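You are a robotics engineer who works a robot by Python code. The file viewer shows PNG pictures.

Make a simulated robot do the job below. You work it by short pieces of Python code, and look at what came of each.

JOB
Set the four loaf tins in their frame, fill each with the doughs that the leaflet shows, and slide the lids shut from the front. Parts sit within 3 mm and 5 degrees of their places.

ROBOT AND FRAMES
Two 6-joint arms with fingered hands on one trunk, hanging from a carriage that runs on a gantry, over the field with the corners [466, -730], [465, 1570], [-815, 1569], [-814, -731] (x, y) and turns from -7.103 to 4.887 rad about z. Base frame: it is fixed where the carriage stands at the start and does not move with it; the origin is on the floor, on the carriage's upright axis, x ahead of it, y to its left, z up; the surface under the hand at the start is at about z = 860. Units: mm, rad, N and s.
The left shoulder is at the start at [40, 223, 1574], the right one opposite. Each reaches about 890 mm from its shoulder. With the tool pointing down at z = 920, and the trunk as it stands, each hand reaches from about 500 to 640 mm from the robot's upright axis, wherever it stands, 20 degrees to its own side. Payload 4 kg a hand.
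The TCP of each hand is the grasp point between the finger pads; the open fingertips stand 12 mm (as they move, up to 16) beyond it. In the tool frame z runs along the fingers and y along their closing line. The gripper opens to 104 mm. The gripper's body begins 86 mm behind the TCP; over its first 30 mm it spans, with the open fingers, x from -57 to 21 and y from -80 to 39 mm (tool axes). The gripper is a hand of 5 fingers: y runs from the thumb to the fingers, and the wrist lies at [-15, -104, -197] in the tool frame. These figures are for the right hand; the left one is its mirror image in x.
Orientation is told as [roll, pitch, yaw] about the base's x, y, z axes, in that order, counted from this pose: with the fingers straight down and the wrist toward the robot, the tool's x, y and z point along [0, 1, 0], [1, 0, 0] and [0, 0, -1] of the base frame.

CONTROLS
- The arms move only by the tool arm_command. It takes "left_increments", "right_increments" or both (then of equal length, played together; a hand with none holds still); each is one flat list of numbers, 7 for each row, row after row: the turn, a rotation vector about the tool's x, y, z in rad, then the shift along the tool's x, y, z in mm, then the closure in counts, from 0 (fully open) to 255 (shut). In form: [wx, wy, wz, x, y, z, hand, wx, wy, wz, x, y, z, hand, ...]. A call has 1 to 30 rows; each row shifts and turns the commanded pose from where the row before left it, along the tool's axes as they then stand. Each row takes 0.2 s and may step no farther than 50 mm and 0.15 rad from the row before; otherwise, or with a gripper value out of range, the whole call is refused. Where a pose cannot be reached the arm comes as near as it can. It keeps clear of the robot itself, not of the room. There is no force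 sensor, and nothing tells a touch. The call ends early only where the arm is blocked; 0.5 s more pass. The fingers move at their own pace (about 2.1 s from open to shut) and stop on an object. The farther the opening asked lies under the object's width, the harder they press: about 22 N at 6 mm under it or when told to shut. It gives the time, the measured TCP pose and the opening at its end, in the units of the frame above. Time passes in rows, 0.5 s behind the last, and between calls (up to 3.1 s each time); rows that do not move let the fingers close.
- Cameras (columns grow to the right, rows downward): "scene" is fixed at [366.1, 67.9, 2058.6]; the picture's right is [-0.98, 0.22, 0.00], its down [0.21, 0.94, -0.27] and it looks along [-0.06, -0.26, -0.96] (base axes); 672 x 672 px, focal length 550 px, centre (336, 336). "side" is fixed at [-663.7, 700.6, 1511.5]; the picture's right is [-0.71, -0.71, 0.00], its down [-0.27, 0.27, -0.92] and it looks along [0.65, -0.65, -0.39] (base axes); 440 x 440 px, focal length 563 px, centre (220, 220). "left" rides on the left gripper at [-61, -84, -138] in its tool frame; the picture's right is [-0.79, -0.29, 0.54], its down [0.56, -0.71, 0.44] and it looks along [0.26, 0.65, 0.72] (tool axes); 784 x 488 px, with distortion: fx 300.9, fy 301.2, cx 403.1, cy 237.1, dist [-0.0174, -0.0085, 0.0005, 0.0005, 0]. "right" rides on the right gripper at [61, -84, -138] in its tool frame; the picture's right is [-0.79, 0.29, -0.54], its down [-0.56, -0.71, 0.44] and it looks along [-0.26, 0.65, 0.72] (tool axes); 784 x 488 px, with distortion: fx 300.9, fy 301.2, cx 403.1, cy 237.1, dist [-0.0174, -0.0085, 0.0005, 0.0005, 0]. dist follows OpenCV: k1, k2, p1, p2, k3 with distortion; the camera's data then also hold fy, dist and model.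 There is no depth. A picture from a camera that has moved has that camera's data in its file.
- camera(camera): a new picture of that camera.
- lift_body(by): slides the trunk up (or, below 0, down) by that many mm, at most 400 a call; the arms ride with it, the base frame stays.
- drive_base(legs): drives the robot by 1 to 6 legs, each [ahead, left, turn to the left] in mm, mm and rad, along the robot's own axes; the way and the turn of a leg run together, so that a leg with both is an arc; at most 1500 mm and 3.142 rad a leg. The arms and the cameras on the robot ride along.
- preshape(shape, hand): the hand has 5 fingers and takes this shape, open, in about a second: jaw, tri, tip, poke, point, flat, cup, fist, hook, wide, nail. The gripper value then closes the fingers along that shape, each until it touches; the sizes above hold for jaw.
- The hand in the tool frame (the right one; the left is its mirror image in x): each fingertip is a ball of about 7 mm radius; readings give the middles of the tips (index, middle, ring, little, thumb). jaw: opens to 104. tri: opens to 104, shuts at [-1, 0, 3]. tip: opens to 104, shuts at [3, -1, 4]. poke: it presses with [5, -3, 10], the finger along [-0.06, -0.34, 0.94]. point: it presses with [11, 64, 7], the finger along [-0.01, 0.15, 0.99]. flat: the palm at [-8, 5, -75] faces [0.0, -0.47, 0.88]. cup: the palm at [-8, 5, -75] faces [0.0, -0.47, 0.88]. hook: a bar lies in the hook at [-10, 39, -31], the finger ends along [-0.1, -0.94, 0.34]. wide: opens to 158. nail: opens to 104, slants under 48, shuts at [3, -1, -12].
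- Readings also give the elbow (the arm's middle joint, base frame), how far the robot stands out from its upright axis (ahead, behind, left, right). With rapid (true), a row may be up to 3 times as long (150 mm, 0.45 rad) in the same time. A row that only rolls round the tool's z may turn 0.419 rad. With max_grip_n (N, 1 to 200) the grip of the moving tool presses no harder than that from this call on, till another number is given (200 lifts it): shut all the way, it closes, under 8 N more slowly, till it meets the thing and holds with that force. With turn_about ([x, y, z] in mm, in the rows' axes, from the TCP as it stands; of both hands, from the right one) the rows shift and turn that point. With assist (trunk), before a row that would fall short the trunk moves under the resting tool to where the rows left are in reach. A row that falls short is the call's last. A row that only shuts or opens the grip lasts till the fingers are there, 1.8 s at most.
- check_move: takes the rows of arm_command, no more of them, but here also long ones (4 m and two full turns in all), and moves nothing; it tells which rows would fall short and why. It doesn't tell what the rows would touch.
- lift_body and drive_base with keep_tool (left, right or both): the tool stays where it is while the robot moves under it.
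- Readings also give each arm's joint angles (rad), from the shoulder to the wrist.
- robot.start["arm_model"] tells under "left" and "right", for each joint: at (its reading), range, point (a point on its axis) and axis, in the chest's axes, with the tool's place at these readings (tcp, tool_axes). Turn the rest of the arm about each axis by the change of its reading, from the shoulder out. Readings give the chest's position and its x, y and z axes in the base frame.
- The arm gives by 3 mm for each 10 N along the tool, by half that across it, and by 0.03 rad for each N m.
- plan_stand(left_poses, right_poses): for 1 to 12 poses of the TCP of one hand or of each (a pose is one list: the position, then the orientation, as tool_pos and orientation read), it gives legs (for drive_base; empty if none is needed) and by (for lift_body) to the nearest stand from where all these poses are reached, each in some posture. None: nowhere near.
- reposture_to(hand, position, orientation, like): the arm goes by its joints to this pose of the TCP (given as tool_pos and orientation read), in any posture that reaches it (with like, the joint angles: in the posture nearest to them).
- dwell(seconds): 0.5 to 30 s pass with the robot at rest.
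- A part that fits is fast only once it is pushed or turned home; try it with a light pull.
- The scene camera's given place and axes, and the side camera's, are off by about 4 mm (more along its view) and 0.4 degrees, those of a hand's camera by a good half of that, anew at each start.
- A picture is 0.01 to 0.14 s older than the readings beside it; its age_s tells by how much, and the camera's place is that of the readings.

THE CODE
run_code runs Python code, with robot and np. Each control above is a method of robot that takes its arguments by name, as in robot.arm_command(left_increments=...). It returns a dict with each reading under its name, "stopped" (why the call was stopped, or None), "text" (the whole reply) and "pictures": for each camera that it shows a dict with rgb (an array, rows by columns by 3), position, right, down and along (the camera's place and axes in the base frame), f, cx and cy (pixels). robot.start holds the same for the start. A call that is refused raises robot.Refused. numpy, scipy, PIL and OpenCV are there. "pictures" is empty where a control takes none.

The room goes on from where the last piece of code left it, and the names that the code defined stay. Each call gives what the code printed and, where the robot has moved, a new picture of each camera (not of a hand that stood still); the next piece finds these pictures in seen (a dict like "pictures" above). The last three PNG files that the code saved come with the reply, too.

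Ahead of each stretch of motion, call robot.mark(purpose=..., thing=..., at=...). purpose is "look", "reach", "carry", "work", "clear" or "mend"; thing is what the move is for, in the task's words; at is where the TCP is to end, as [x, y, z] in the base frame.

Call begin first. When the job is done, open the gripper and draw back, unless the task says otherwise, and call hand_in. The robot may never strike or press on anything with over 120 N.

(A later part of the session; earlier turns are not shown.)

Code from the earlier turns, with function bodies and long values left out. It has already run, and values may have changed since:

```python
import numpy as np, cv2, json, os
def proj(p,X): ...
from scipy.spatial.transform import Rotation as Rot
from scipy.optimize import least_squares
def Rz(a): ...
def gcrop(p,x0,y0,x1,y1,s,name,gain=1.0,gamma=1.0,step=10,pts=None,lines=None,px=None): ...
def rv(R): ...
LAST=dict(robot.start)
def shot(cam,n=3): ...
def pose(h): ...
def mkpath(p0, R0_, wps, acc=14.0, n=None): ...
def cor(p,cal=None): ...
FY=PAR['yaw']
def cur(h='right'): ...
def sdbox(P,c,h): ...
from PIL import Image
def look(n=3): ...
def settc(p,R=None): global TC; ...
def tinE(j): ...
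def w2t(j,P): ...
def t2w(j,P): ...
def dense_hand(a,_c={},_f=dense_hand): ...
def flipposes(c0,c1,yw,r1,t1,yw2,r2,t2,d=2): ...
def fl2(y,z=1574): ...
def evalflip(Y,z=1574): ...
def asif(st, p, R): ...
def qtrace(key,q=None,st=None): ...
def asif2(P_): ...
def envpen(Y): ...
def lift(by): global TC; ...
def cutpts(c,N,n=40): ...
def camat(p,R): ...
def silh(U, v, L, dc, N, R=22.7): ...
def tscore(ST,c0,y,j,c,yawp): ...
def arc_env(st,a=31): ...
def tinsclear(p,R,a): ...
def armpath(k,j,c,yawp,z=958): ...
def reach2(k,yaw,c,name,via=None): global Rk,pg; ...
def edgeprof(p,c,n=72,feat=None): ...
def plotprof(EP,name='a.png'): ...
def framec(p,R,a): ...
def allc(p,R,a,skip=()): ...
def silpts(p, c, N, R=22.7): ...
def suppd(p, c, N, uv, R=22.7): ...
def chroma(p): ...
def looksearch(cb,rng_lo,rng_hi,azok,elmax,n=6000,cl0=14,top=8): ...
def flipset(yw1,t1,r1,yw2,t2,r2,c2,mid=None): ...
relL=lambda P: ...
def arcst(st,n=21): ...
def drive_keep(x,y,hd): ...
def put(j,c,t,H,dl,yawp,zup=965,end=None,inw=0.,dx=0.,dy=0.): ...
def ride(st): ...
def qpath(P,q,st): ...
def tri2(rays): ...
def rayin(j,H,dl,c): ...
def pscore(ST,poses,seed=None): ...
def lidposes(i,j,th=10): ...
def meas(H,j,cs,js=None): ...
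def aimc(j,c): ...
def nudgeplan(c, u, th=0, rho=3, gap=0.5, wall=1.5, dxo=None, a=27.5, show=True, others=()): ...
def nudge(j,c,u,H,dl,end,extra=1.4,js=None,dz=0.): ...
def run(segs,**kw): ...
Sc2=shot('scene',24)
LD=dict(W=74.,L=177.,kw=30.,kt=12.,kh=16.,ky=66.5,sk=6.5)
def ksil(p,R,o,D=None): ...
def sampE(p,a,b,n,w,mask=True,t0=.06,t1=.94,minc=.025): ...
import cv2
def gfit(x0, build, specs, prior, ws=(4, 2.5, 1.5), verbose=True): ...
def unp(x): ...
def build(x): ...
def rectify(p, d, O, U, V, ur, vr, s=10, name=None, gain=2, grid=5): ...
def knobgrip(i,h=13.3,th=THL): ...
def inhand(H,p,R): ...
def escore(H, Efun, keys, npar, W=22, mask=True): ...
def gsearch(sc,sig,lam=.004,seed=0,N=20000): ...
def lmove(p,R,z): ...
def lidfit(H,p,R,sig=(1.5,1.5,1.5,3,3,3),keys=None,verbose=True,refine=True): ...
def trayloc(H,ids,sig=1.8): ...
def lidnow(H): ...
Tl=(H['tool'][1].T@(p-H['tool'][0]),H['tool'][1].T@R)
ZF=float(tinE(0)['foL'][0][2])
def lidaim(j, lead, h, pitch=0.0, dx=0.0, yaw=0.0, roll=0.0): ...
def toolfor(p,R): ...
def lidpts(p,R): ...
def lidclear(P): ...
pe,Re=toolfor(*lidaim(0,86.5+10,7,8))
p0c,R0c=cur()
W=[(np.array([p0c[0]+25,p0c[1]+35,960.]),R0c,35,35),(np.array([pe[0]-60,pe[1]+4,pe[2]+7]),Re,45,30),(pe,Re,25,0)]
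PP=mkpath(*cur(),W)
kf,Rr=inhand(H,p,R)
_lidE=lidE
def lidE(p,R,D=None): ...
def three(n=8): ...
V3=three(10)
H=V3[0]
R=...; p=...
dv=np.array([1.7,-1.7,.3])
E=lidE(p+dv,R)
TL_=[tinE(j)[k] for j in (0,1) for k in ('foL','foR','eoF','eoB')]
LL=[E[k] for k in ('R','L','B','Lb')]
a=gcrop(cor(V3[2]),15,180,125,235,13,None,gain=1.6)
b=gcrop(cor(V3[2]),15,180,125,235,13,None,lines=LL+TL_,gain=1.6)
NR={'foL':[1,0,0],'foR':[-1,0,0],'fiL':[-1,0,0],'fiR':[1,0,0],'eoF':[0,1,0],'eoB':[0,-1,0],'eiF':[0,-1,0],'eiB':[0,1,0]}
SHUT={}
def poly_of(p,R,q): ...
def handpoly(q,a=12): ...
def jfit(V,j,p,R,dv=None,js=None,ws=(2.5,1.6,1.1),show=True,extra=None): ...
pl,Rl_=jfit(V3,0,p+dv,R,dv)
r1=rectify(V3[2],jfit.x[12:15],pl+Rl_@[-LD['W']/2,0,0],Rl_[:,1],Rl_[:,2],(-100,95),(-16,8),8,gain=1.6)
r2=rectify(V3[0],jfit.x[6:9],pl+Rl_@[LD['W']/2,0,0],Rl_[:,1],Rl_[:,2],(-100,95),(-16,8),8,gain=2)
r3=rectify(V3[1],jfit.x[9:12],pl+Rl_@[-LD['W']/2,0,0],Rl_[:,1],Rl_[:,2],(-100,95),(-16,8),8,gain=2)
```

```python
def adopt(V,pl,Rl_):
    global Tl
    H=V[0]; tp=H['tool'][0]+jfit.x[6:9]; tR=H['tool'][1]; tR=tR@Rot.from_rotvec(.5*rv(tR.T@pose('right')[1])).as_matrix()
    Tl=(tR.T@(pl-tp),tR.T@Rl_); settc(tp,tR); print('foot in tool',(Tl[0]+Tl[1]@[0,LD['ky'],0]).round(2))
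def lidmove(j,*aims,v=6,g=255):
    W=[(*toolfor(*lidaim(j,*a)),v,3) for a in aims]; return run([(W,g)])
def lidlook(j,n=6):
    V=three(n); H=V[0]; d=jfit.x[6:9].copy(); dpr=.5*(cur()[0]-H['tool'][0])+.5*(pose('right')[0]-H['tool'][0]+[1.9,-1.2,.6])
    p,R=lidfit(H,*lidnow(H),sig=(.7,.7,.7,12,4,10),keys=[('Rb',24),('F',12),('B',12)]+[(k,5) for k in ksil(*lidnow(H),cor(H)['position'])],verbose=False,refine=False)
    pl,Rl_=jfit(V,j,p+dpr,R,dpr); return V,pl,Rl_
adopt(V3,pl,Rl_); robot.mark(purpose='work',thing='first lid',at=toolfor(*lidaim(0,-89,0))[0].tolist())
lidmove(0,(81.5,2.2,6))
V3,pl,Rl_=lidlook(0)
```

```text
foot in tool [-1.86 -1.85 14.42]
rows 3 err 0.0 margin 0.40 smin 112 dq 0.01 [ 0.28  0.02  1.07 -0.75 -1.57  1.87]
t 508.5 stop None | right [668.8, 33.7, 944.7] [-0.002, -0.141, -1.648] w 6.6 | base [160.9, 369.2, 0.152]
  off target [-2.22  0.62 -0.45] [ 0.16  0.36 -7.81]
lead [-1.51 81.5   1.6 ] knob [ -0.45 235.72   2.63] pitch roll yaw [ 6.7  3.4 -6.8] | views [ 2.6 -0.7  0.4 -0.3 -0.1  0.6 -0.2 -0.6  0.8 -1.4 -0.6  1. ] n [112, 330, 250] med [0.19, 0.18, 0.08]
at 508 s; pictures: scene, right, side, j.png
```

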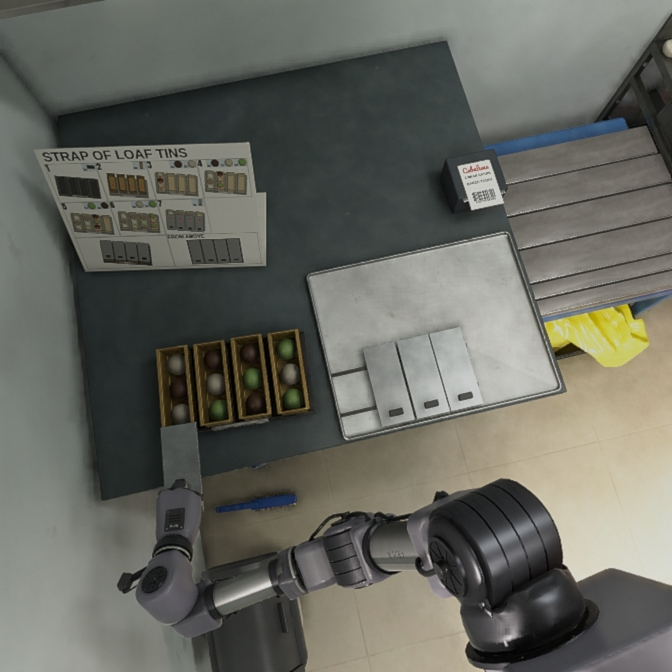

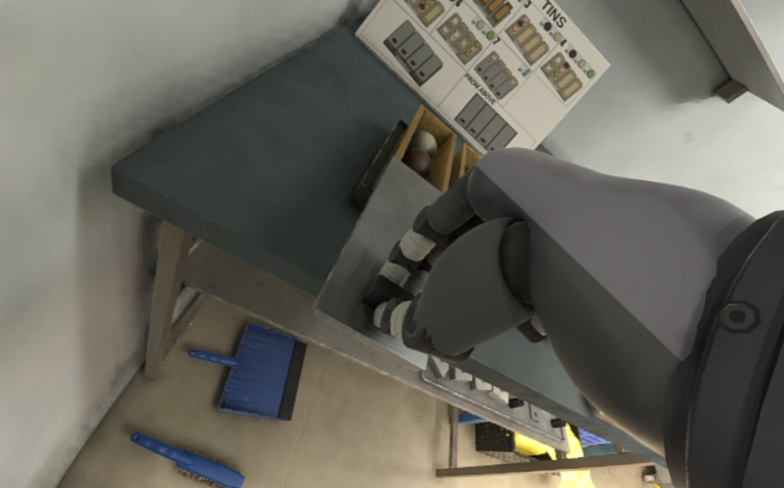

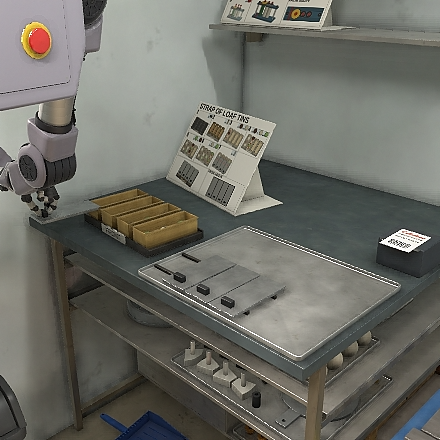

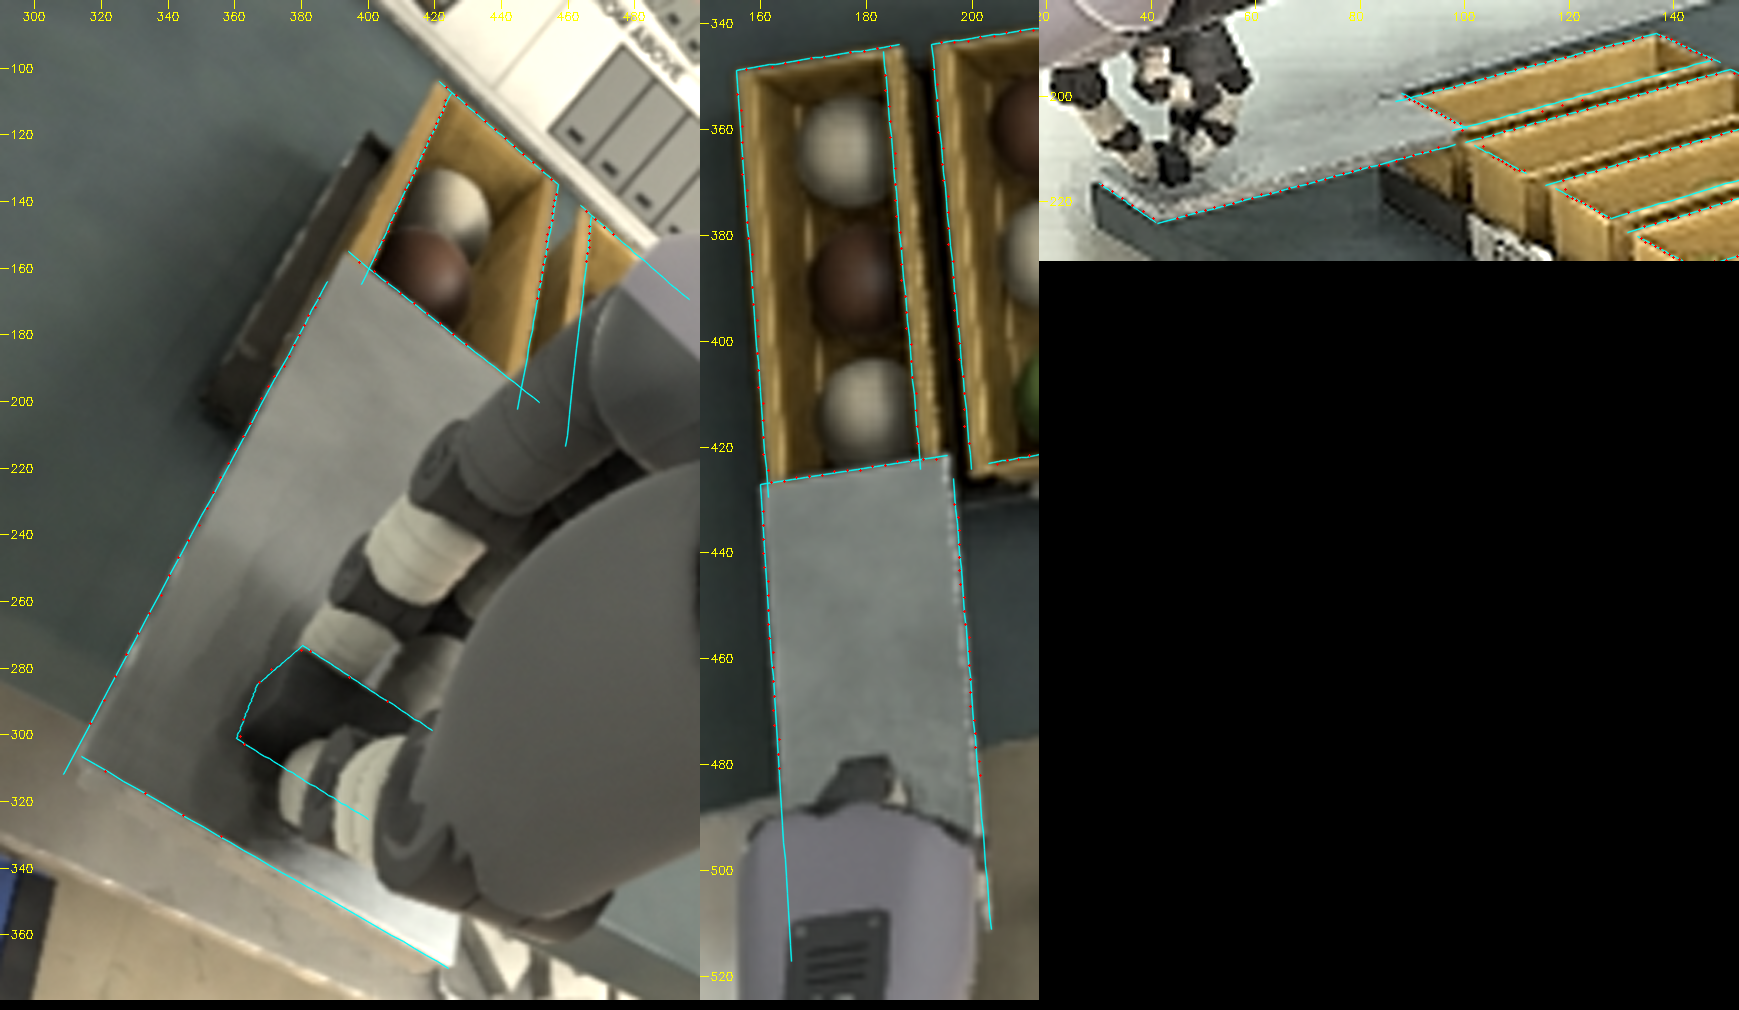

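```python
adopt(V3,pl,Rl_)
lidmove(0,(81.3,1.2,6.7,0,-6.8,3.4),(80.8,-.8,6.7,0,-6.8,3.4),v=2)
V3,pl,Rl_=lidlook(0)
```

```text
foot in tool [-2.04 -1.85 14.86]
rows 2 err 0.0 margin 0.42 smin 110 dq 0.02 [ 0.29  0.02  1.05 -0.74 -1.56  1.88]
t 509.1 stop None | right [671.5, 33.7, 942.7] [0.0, -0.141, -1.648] w 6.6 | base [160.9, 369.2, 0.152]
  off target [-0.72  1.38  0.01] [-0.42 -2.98 -0.75]
lead [ 1.08 81.05  0.03] knob [  1.66 235.27   0.55] pitch roll yaw [ 3.3  2.8 -3.8] | views [ 3.6 -0.8  1.1 -0.3 -0.2  0.7 -0.2 -0.6  0.7  0.  -0.7 -1.1] n [102, 330, 251] med [0.19, 0.15, 0.1]
at 509 s; pictures: scene, side, j.png
```

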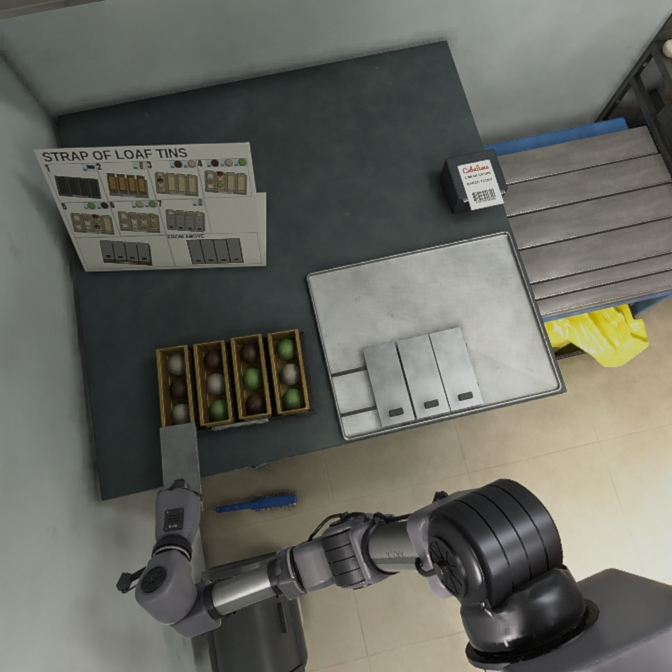

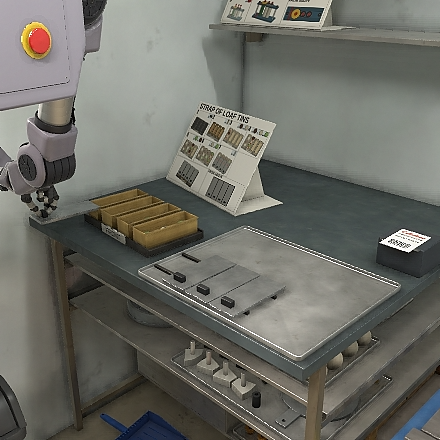

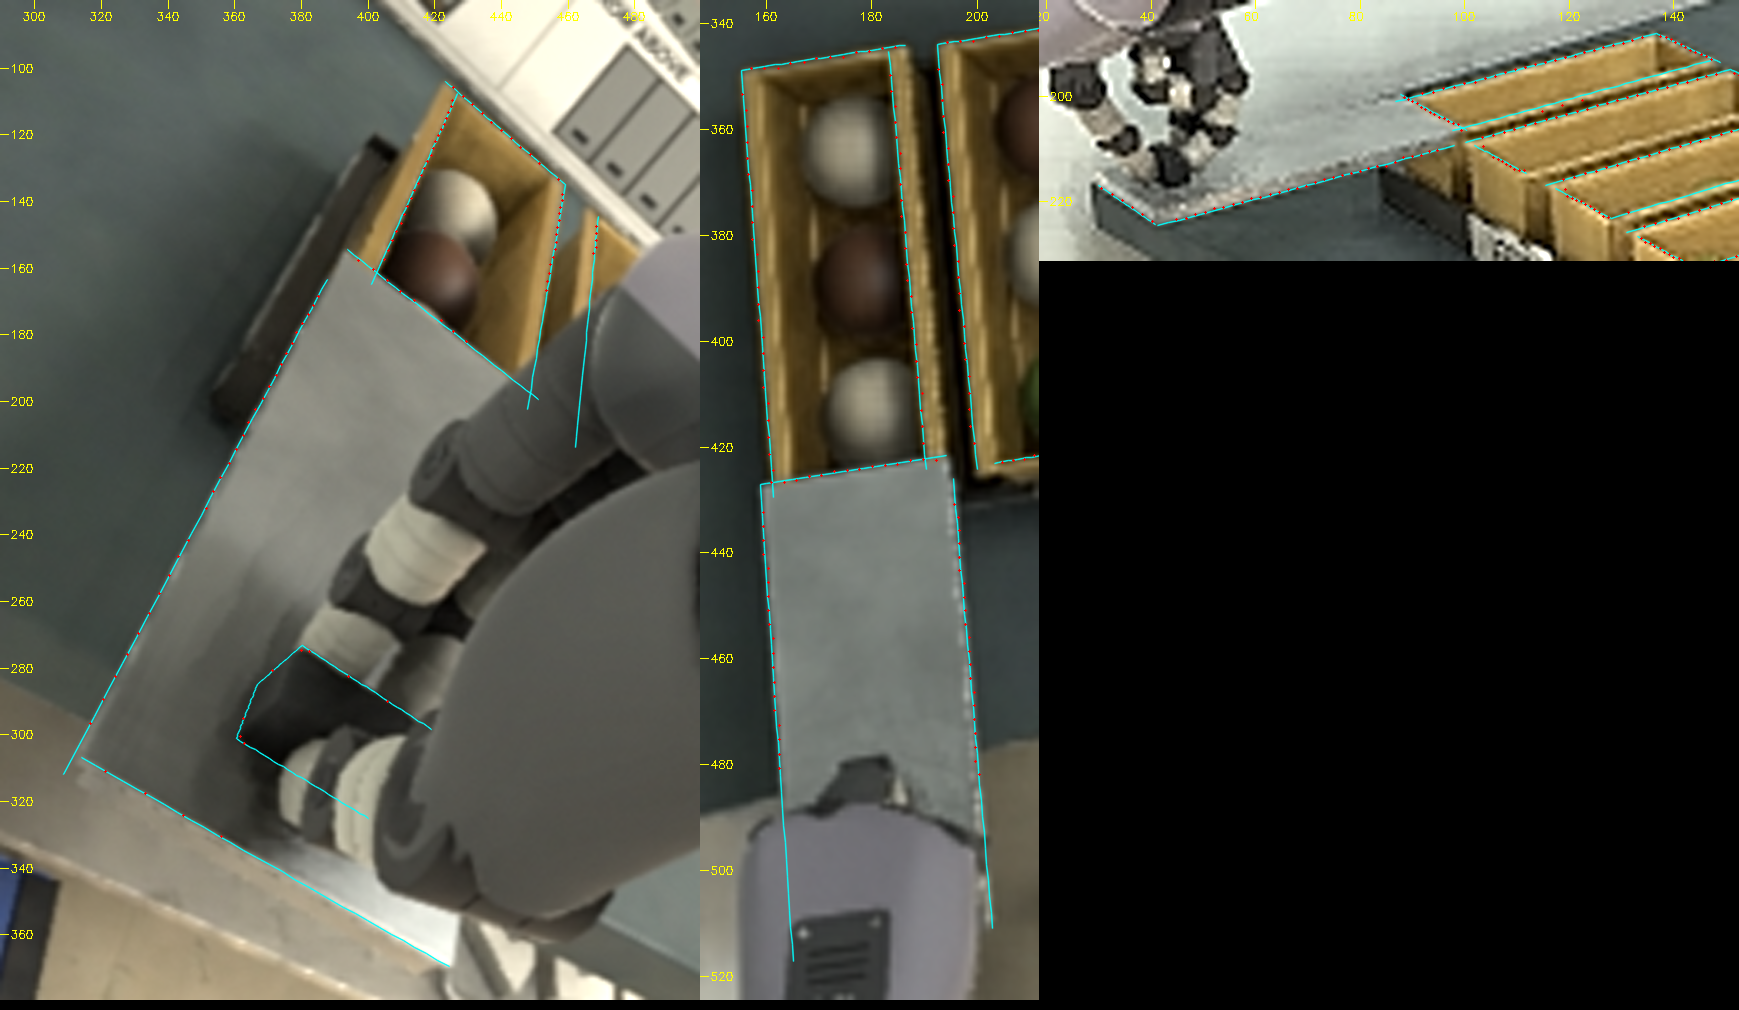

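```python
lidmove(0,(70,-.8,6.7,0,-6.8,3.4),v=4)
V3,pl,Rl_=lidlook(0); print(LAST['right_fingertips'])
def tinshift(j,ref,now):
    # shift of a tin's back edge and long edges between two scene pictures
    E=tinE(j); o=[]
    for P in (ref,now):
        r=[]
        for k,t1 in (('eoB',.9),('foL',.5)):
            tt,uv,nn=sampE(P,*E[k],20,2.5,t1=t1); X=E[k][0]+tt[:,None]*(E[k][1]-E[k][0]); ax=Rz(FY)@([0,1,0] if k=='eoB' else [1,0,0]); q=cor(P)
            r.append(np.median(((uv-proj(q,X))*nn).sum(1)/((proj(q,X+ax)-proj(q,X))*nn).sum(1)))
        o.append(r[::-1])
    return (np.array(o[1])-o[0]).round(2)
print([tinshift(j,Sc2,V3[1]) for j in range(4)])
```

```text
rows 3 err 0.0 margin 0.43 smin 110 dq 0.01 [ 0.29  0.04  1.06 -0.72 -1.56  1.87]
t 510.0 stop None | right [669.3, 24.0, 943.3] [-0.002, -0.141, -1.648] w 6.8 | base [160.9, 369.2, 0.152]
  off target [-2.17  2.45  0.61] [-0.27 -1.   -1.03]
lead [ 0.76 70.63  0.19] knob [  1.1  224.84   0.67] pitch roll yaw [ 3.1  1.4 -2.2] | views [ 1.9  0.3  1.3 -0.4 -0.1  0.8 -0.2 -0.6  0.7 -0.6 -0.7 -0.1] n [103, 328, 244] med [0.2, 0.15, 0.1]
[[5.6, 10.8, 3.8], [-10.5, 10.9, 3.9], [-27.1, -4.7, -65.3], [-42.8, -7.4, -70.2], [-1.5, -12.5, 3.3]]
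[array([ 0.11, -0.11]), array([ 0.  , -1.56]), array([ 0.  , -0.34]), array([ 0.  , -0.11])]
at 510 s; pictures: scene, right, side, j.png
```

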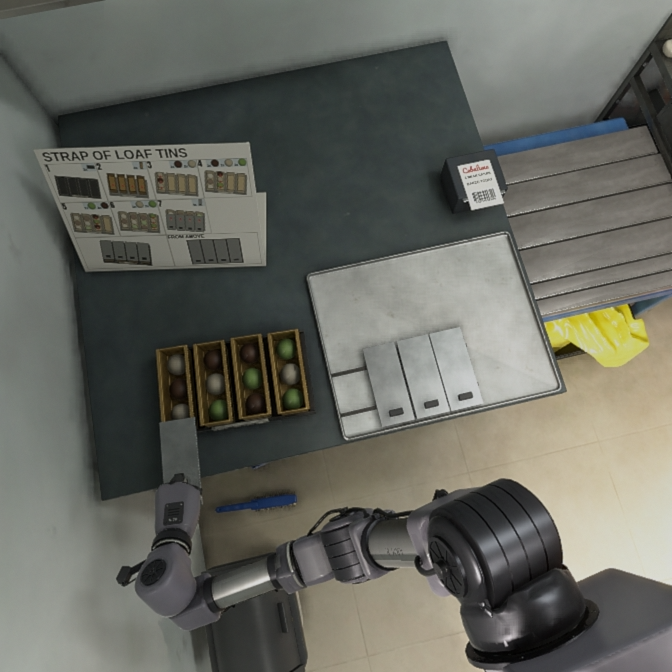

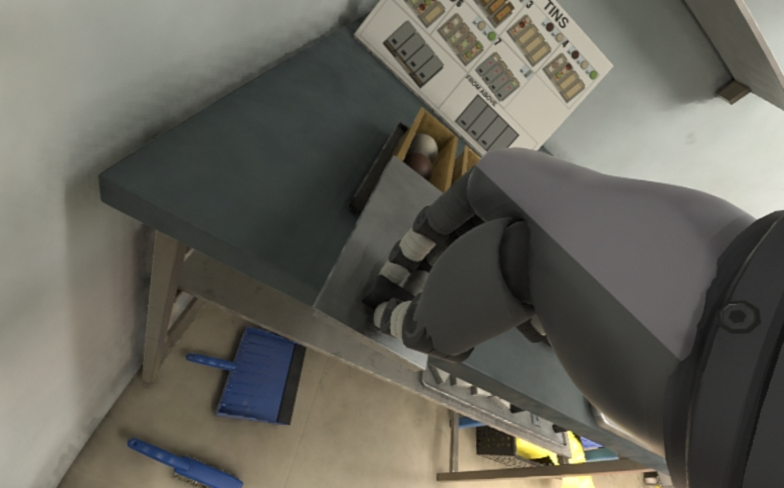

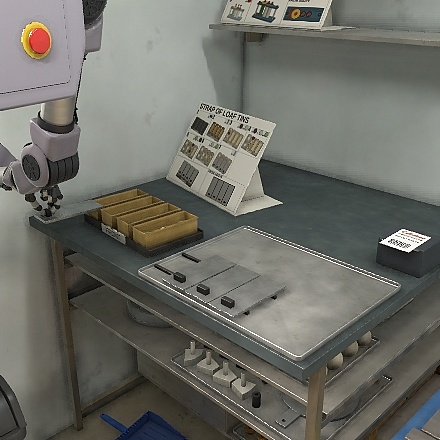

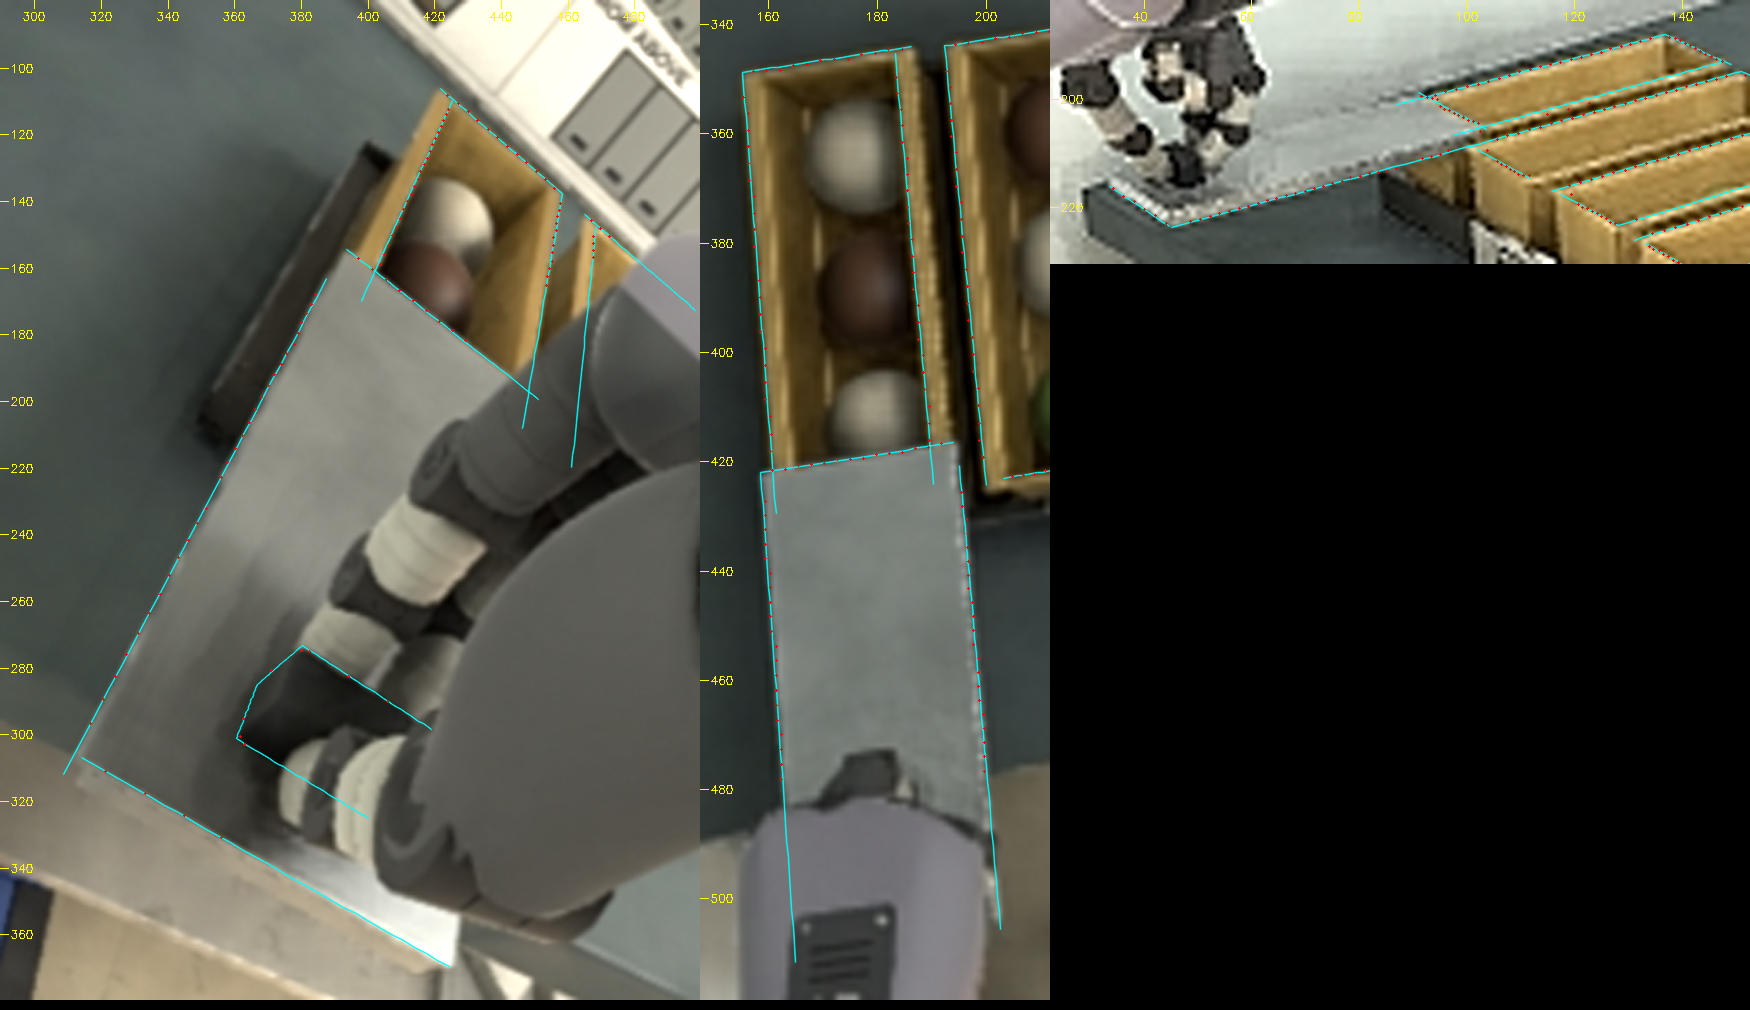

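```python
adopt(V3,pl,Rl_)
lidmove(0,(42,-.3,3,.3,-2.2,1.4),v=8)
V3,pl,Rl_=lidlook(0); print(LAST['right_fingertips']); print([tinshift(j,Sc2,V3[1]) for j in range(4)])
Image.fromarray(np.hstack([gcrop(cor(s_),148,325,270,365,7,None,gain=2) for s_ in (Sc2,V3[1])])).save('a.png')
```

```text
foot in tool [-1.91 -1.48 14.96]
rows 4 err 0.0 margin 0.45 smin 110 dq 0.01 [ 0.27  0.09  1.08 -0.68 -1.54  1.85]
t 511.1 stop None | right [667.0, -5.9, 942.7] [0.0, -0.141, -1.648] w 6.1 | base [160.9, 369.2, 0.152]
  off target [-1.99  0.06  0.03] [-0.6  -1.96  0.08]
lead [-1.78 41.35  1.33] knob [  1.16 195.54   0.21] pitch roll yaw [ -7.3   2.1 -19.1] | views [ 3.3 -0.1  2.4 -0.4 -0.1  0.6 -0.2 -0.6  0.8 -0.4  0.1  1. ] n [85, 317, 233] med [0.19, 0.16, 0.08]
[[6.1, 9.1, 4.1], [-10.5, 10.9, 3.9], [-27.1, -4.7, -65.3], [-42.8, -7.4, -70.2], [0.1, -12.1, 3.2]]
[array([ 0.  , -0.11]), array([ 0.  , -1.45]), array([ 0.  , -0.34]), array([ 0.  , -0.11])]
at 511 s; pictures: scene, right, side, j.png, a.png
```

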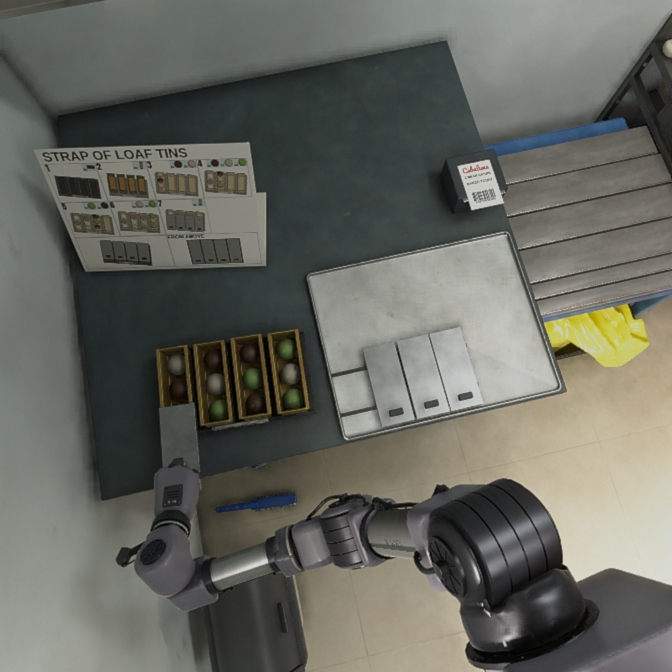

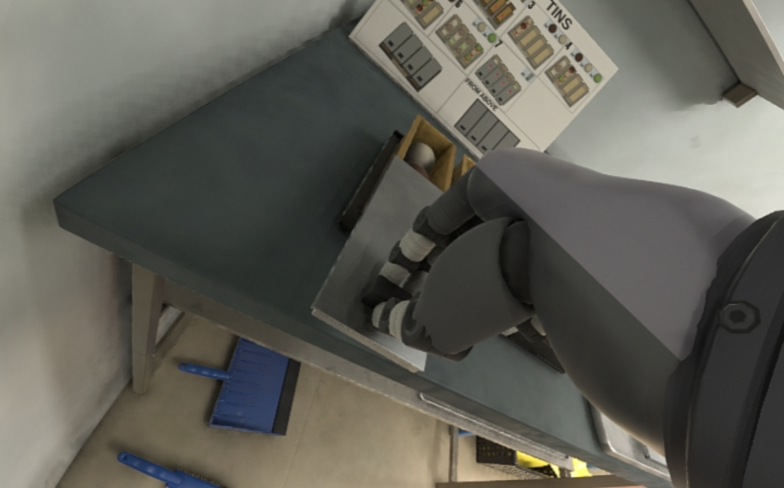

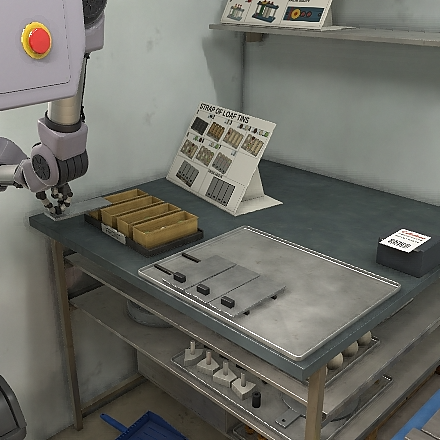

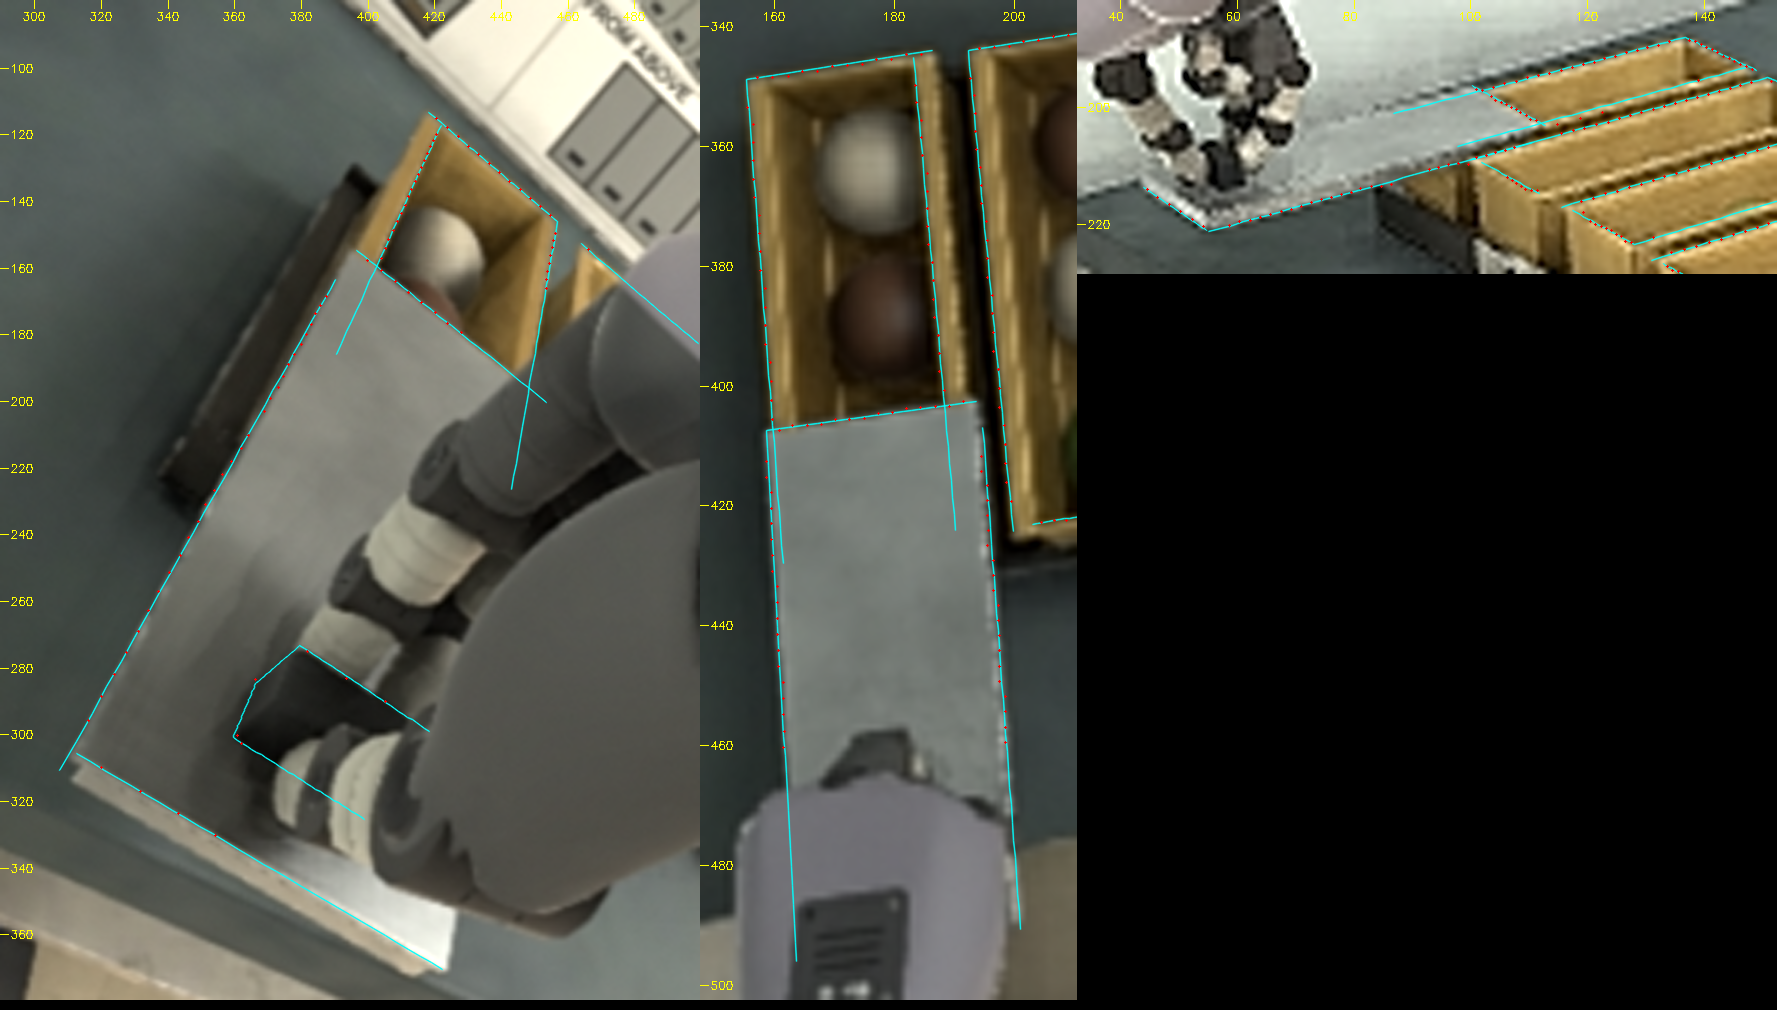

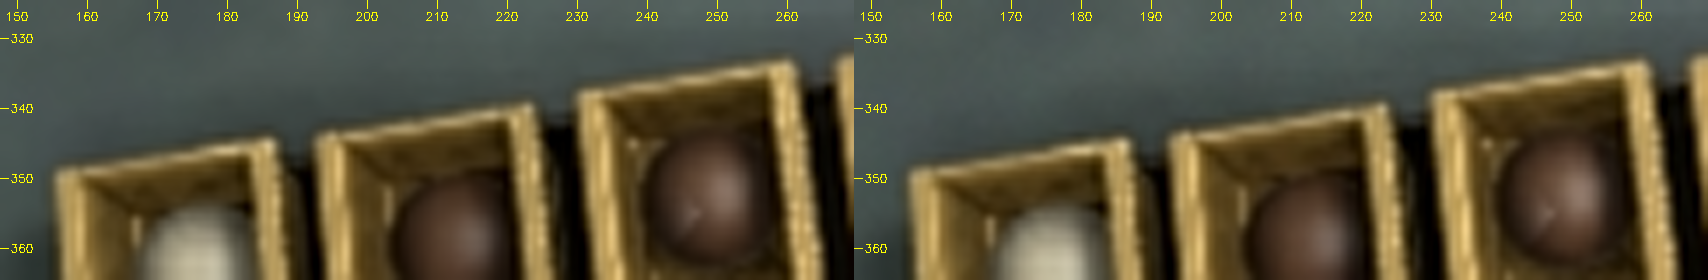

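```python
adopt(V3,pl,Rl_)
W=[(*toolfor(*lidaim(0,22,.5,0,-.3,-3,2)),10,8),(*toolfor(*lidaim(0,-84.5,.5,0,0,0,2)),18,0)]; run([(W,255)])
V3,pl,Rl_=lidlook(0); print(LAST['right_fingertips'])
gcrop(cor(V3[0]),270,120,500,400,5,'h.png',gain=1.7,step=20)
```

```text
foot in tool [-1.59 -1.64 15.37]
rows 9 err 0.0 margin 0.47 smin 102 dq 0.03 [ 0.23  0.34  1.05 -0.45 -1.41  1.78]
t 513.3 stop None | right [657.9, -131.3, 942.1] [-0.002, -0.137, -1.632] w 6.3 | base [160.9, 369.3, 0.152]
  off target [-1.25  0.97 -1.34] [-4.28  1.1  -4.18]
lead [ -0.79 -85.29   0.81] knob [ 0.34 68.92  0.58] pitch roll yaw [-1.5  2.5 -7.3] | views [ 2.  -0.8  0.5 -0.3 -0.2  0.5 -0.2 -0.7  0.7 -1.  -1.8 -2.9] n [98, 263, 190] med [0.24, 0.17, 0.09]
[[6.1, 9.1, 4.1], [-10.5, 10.9, 3.9], [-27.1, -4.7, -65.3], [-42.8, -7.4, -70.2], [0.1, -12.1, 3.2]]
at 513 s; pictures: scene, right, side, j.png, h.png
```

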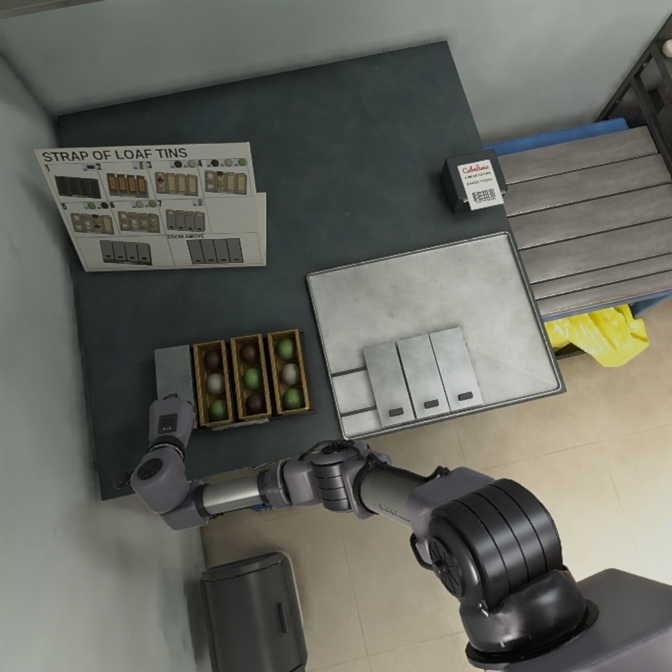

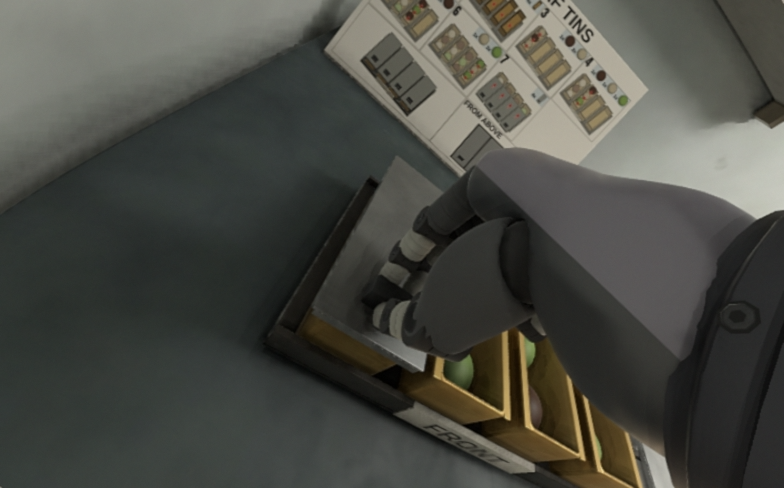

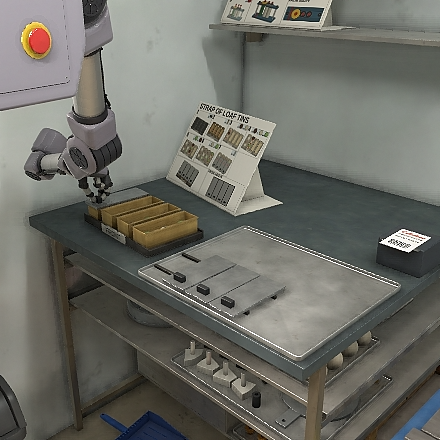

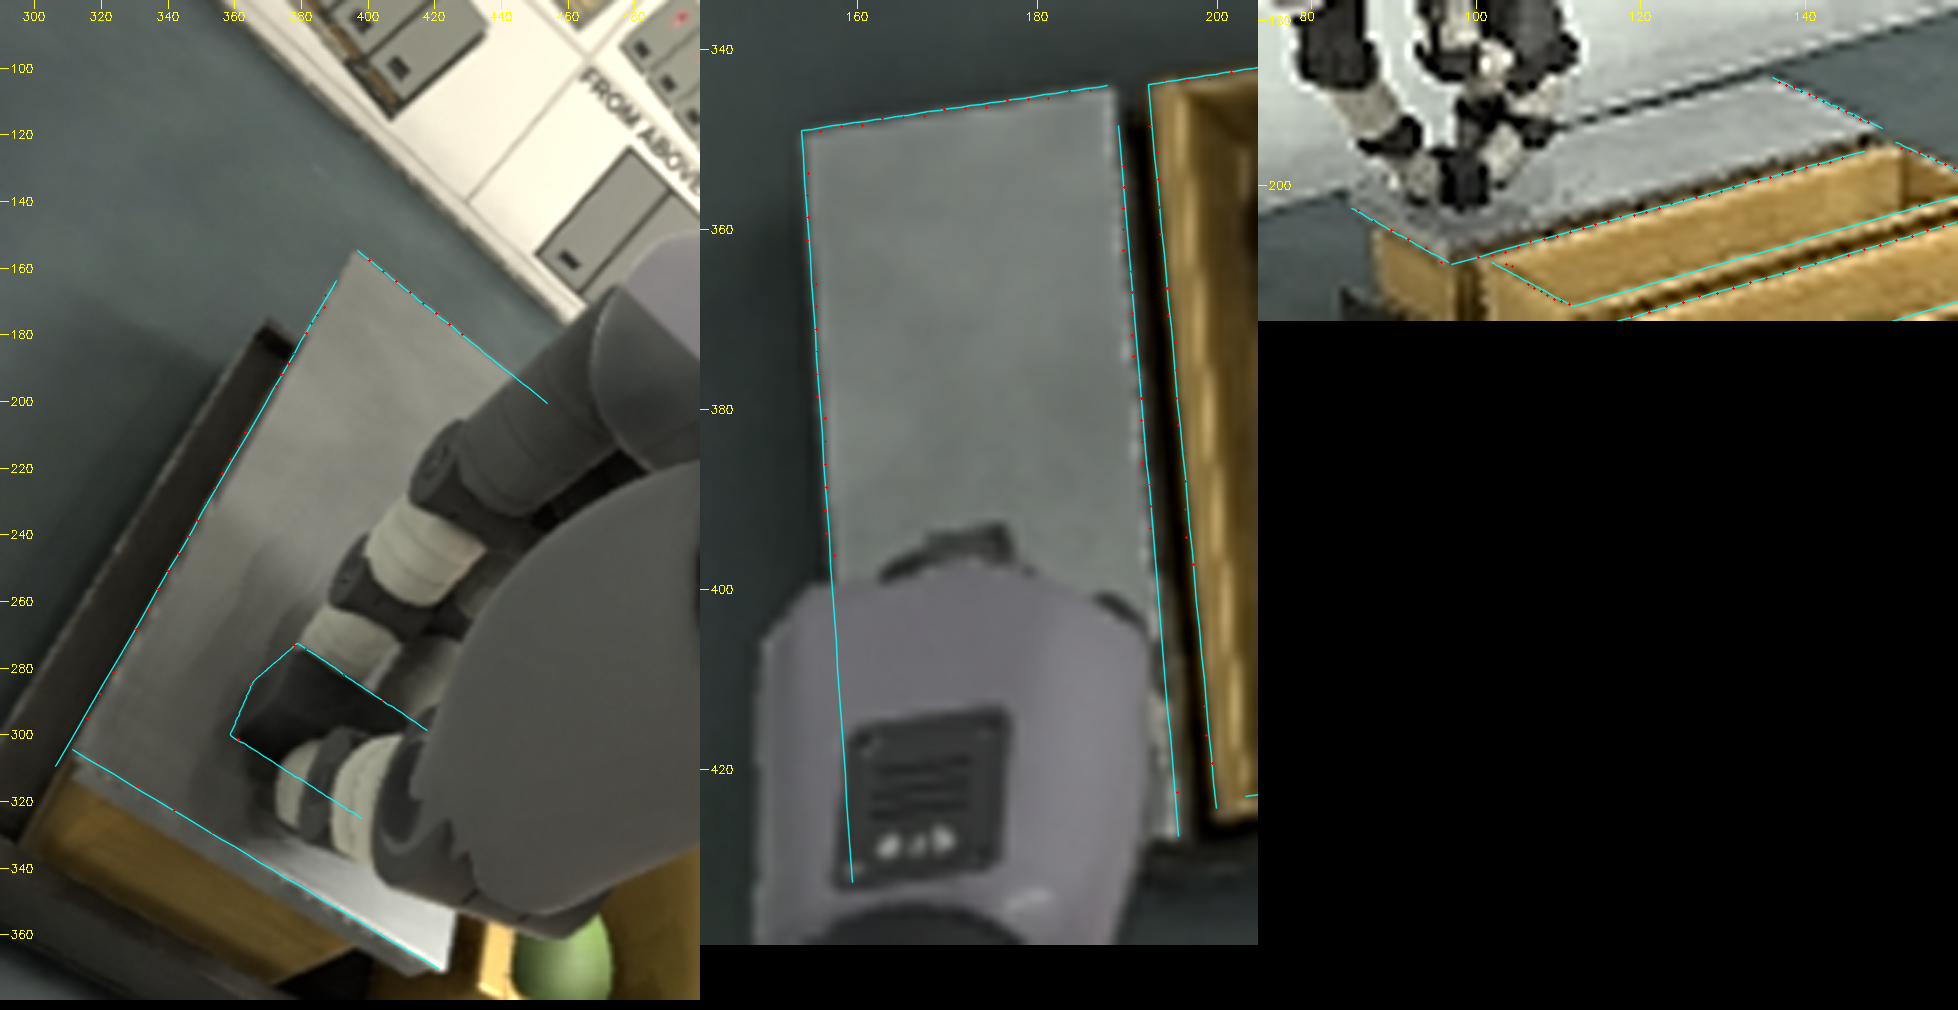

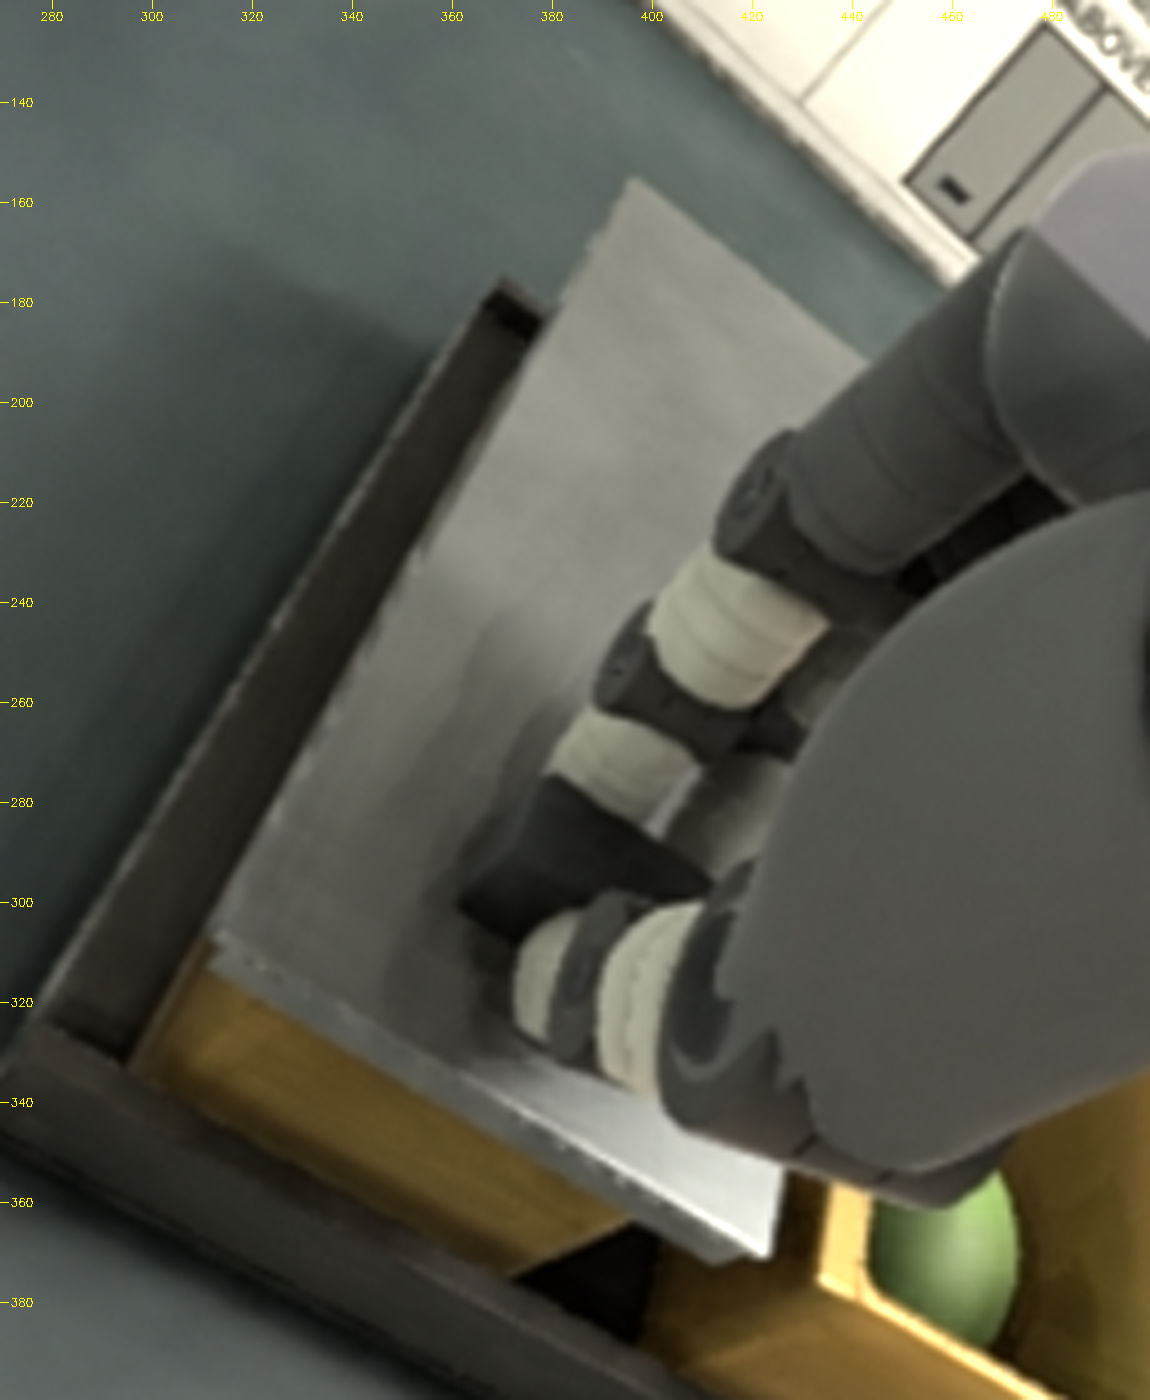

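```python
adopt(V3,pl,Rl_); pre=pose('right')[0]
lidmove(0,(-90,.6,-1.5,-.6,-7.3,2.5),v=2.5)
V3,pl,Rl_=lidlook(0); print(LAST['right_fingertips'],Rz(-FY)@(pose('right')[0]-pre)); print([tinshift(j,Sc2,V3[1]) for j in (2,3)])
Image.fromarray(np.hstack([gcrop(cor(s_),140,322,320,440,4.5,None,gain=2.2) for s_ in (Sc2,V3[1])])).save('a.png')
```

```text
foot in tool [-0.7  -1.69 14.92]
rows 2 err 0.0 margin 0.60 smin 101 dq 0.01 [ 0.23  0.34  1.04 -0.45 -1.4   1.79]
t 514.0 stop None | right [657.7, -133.8, 943.2] [0.001, -0.132, -1.625] w 6.2 | base [160.9, 369.3, 0.152]
  off target [-0.71  4.    0.33] [ 4.18 -3.45  6.82]
lead [  0.27 -86.79   0.01] knob [ 0.1  67.42  1.01] pitch roll yaw [6.5 1.1 1.1] | views [ 2.3 -3.   0.3 -0.3 -0.2  0.4 -0.2 -0.7  0.7 -1.2 -0.7  0.6] n [104, 261, 188] med [0.2, 0.15, 0.11]
[[6.1, 9.1, 4.1], [-9.9, 10.4, 2.9], [-27.1, -4.7, -65.3], [-42.8, -7.4, -70.2], [0.9, -12.6, 3.2]] [-0.02 -2.51  1.1 ]
[array([ 0.  , -0.34]), array([ 0.  , -0.11])]
at 514 s; pictures: scene, side, j.png, a.png
```

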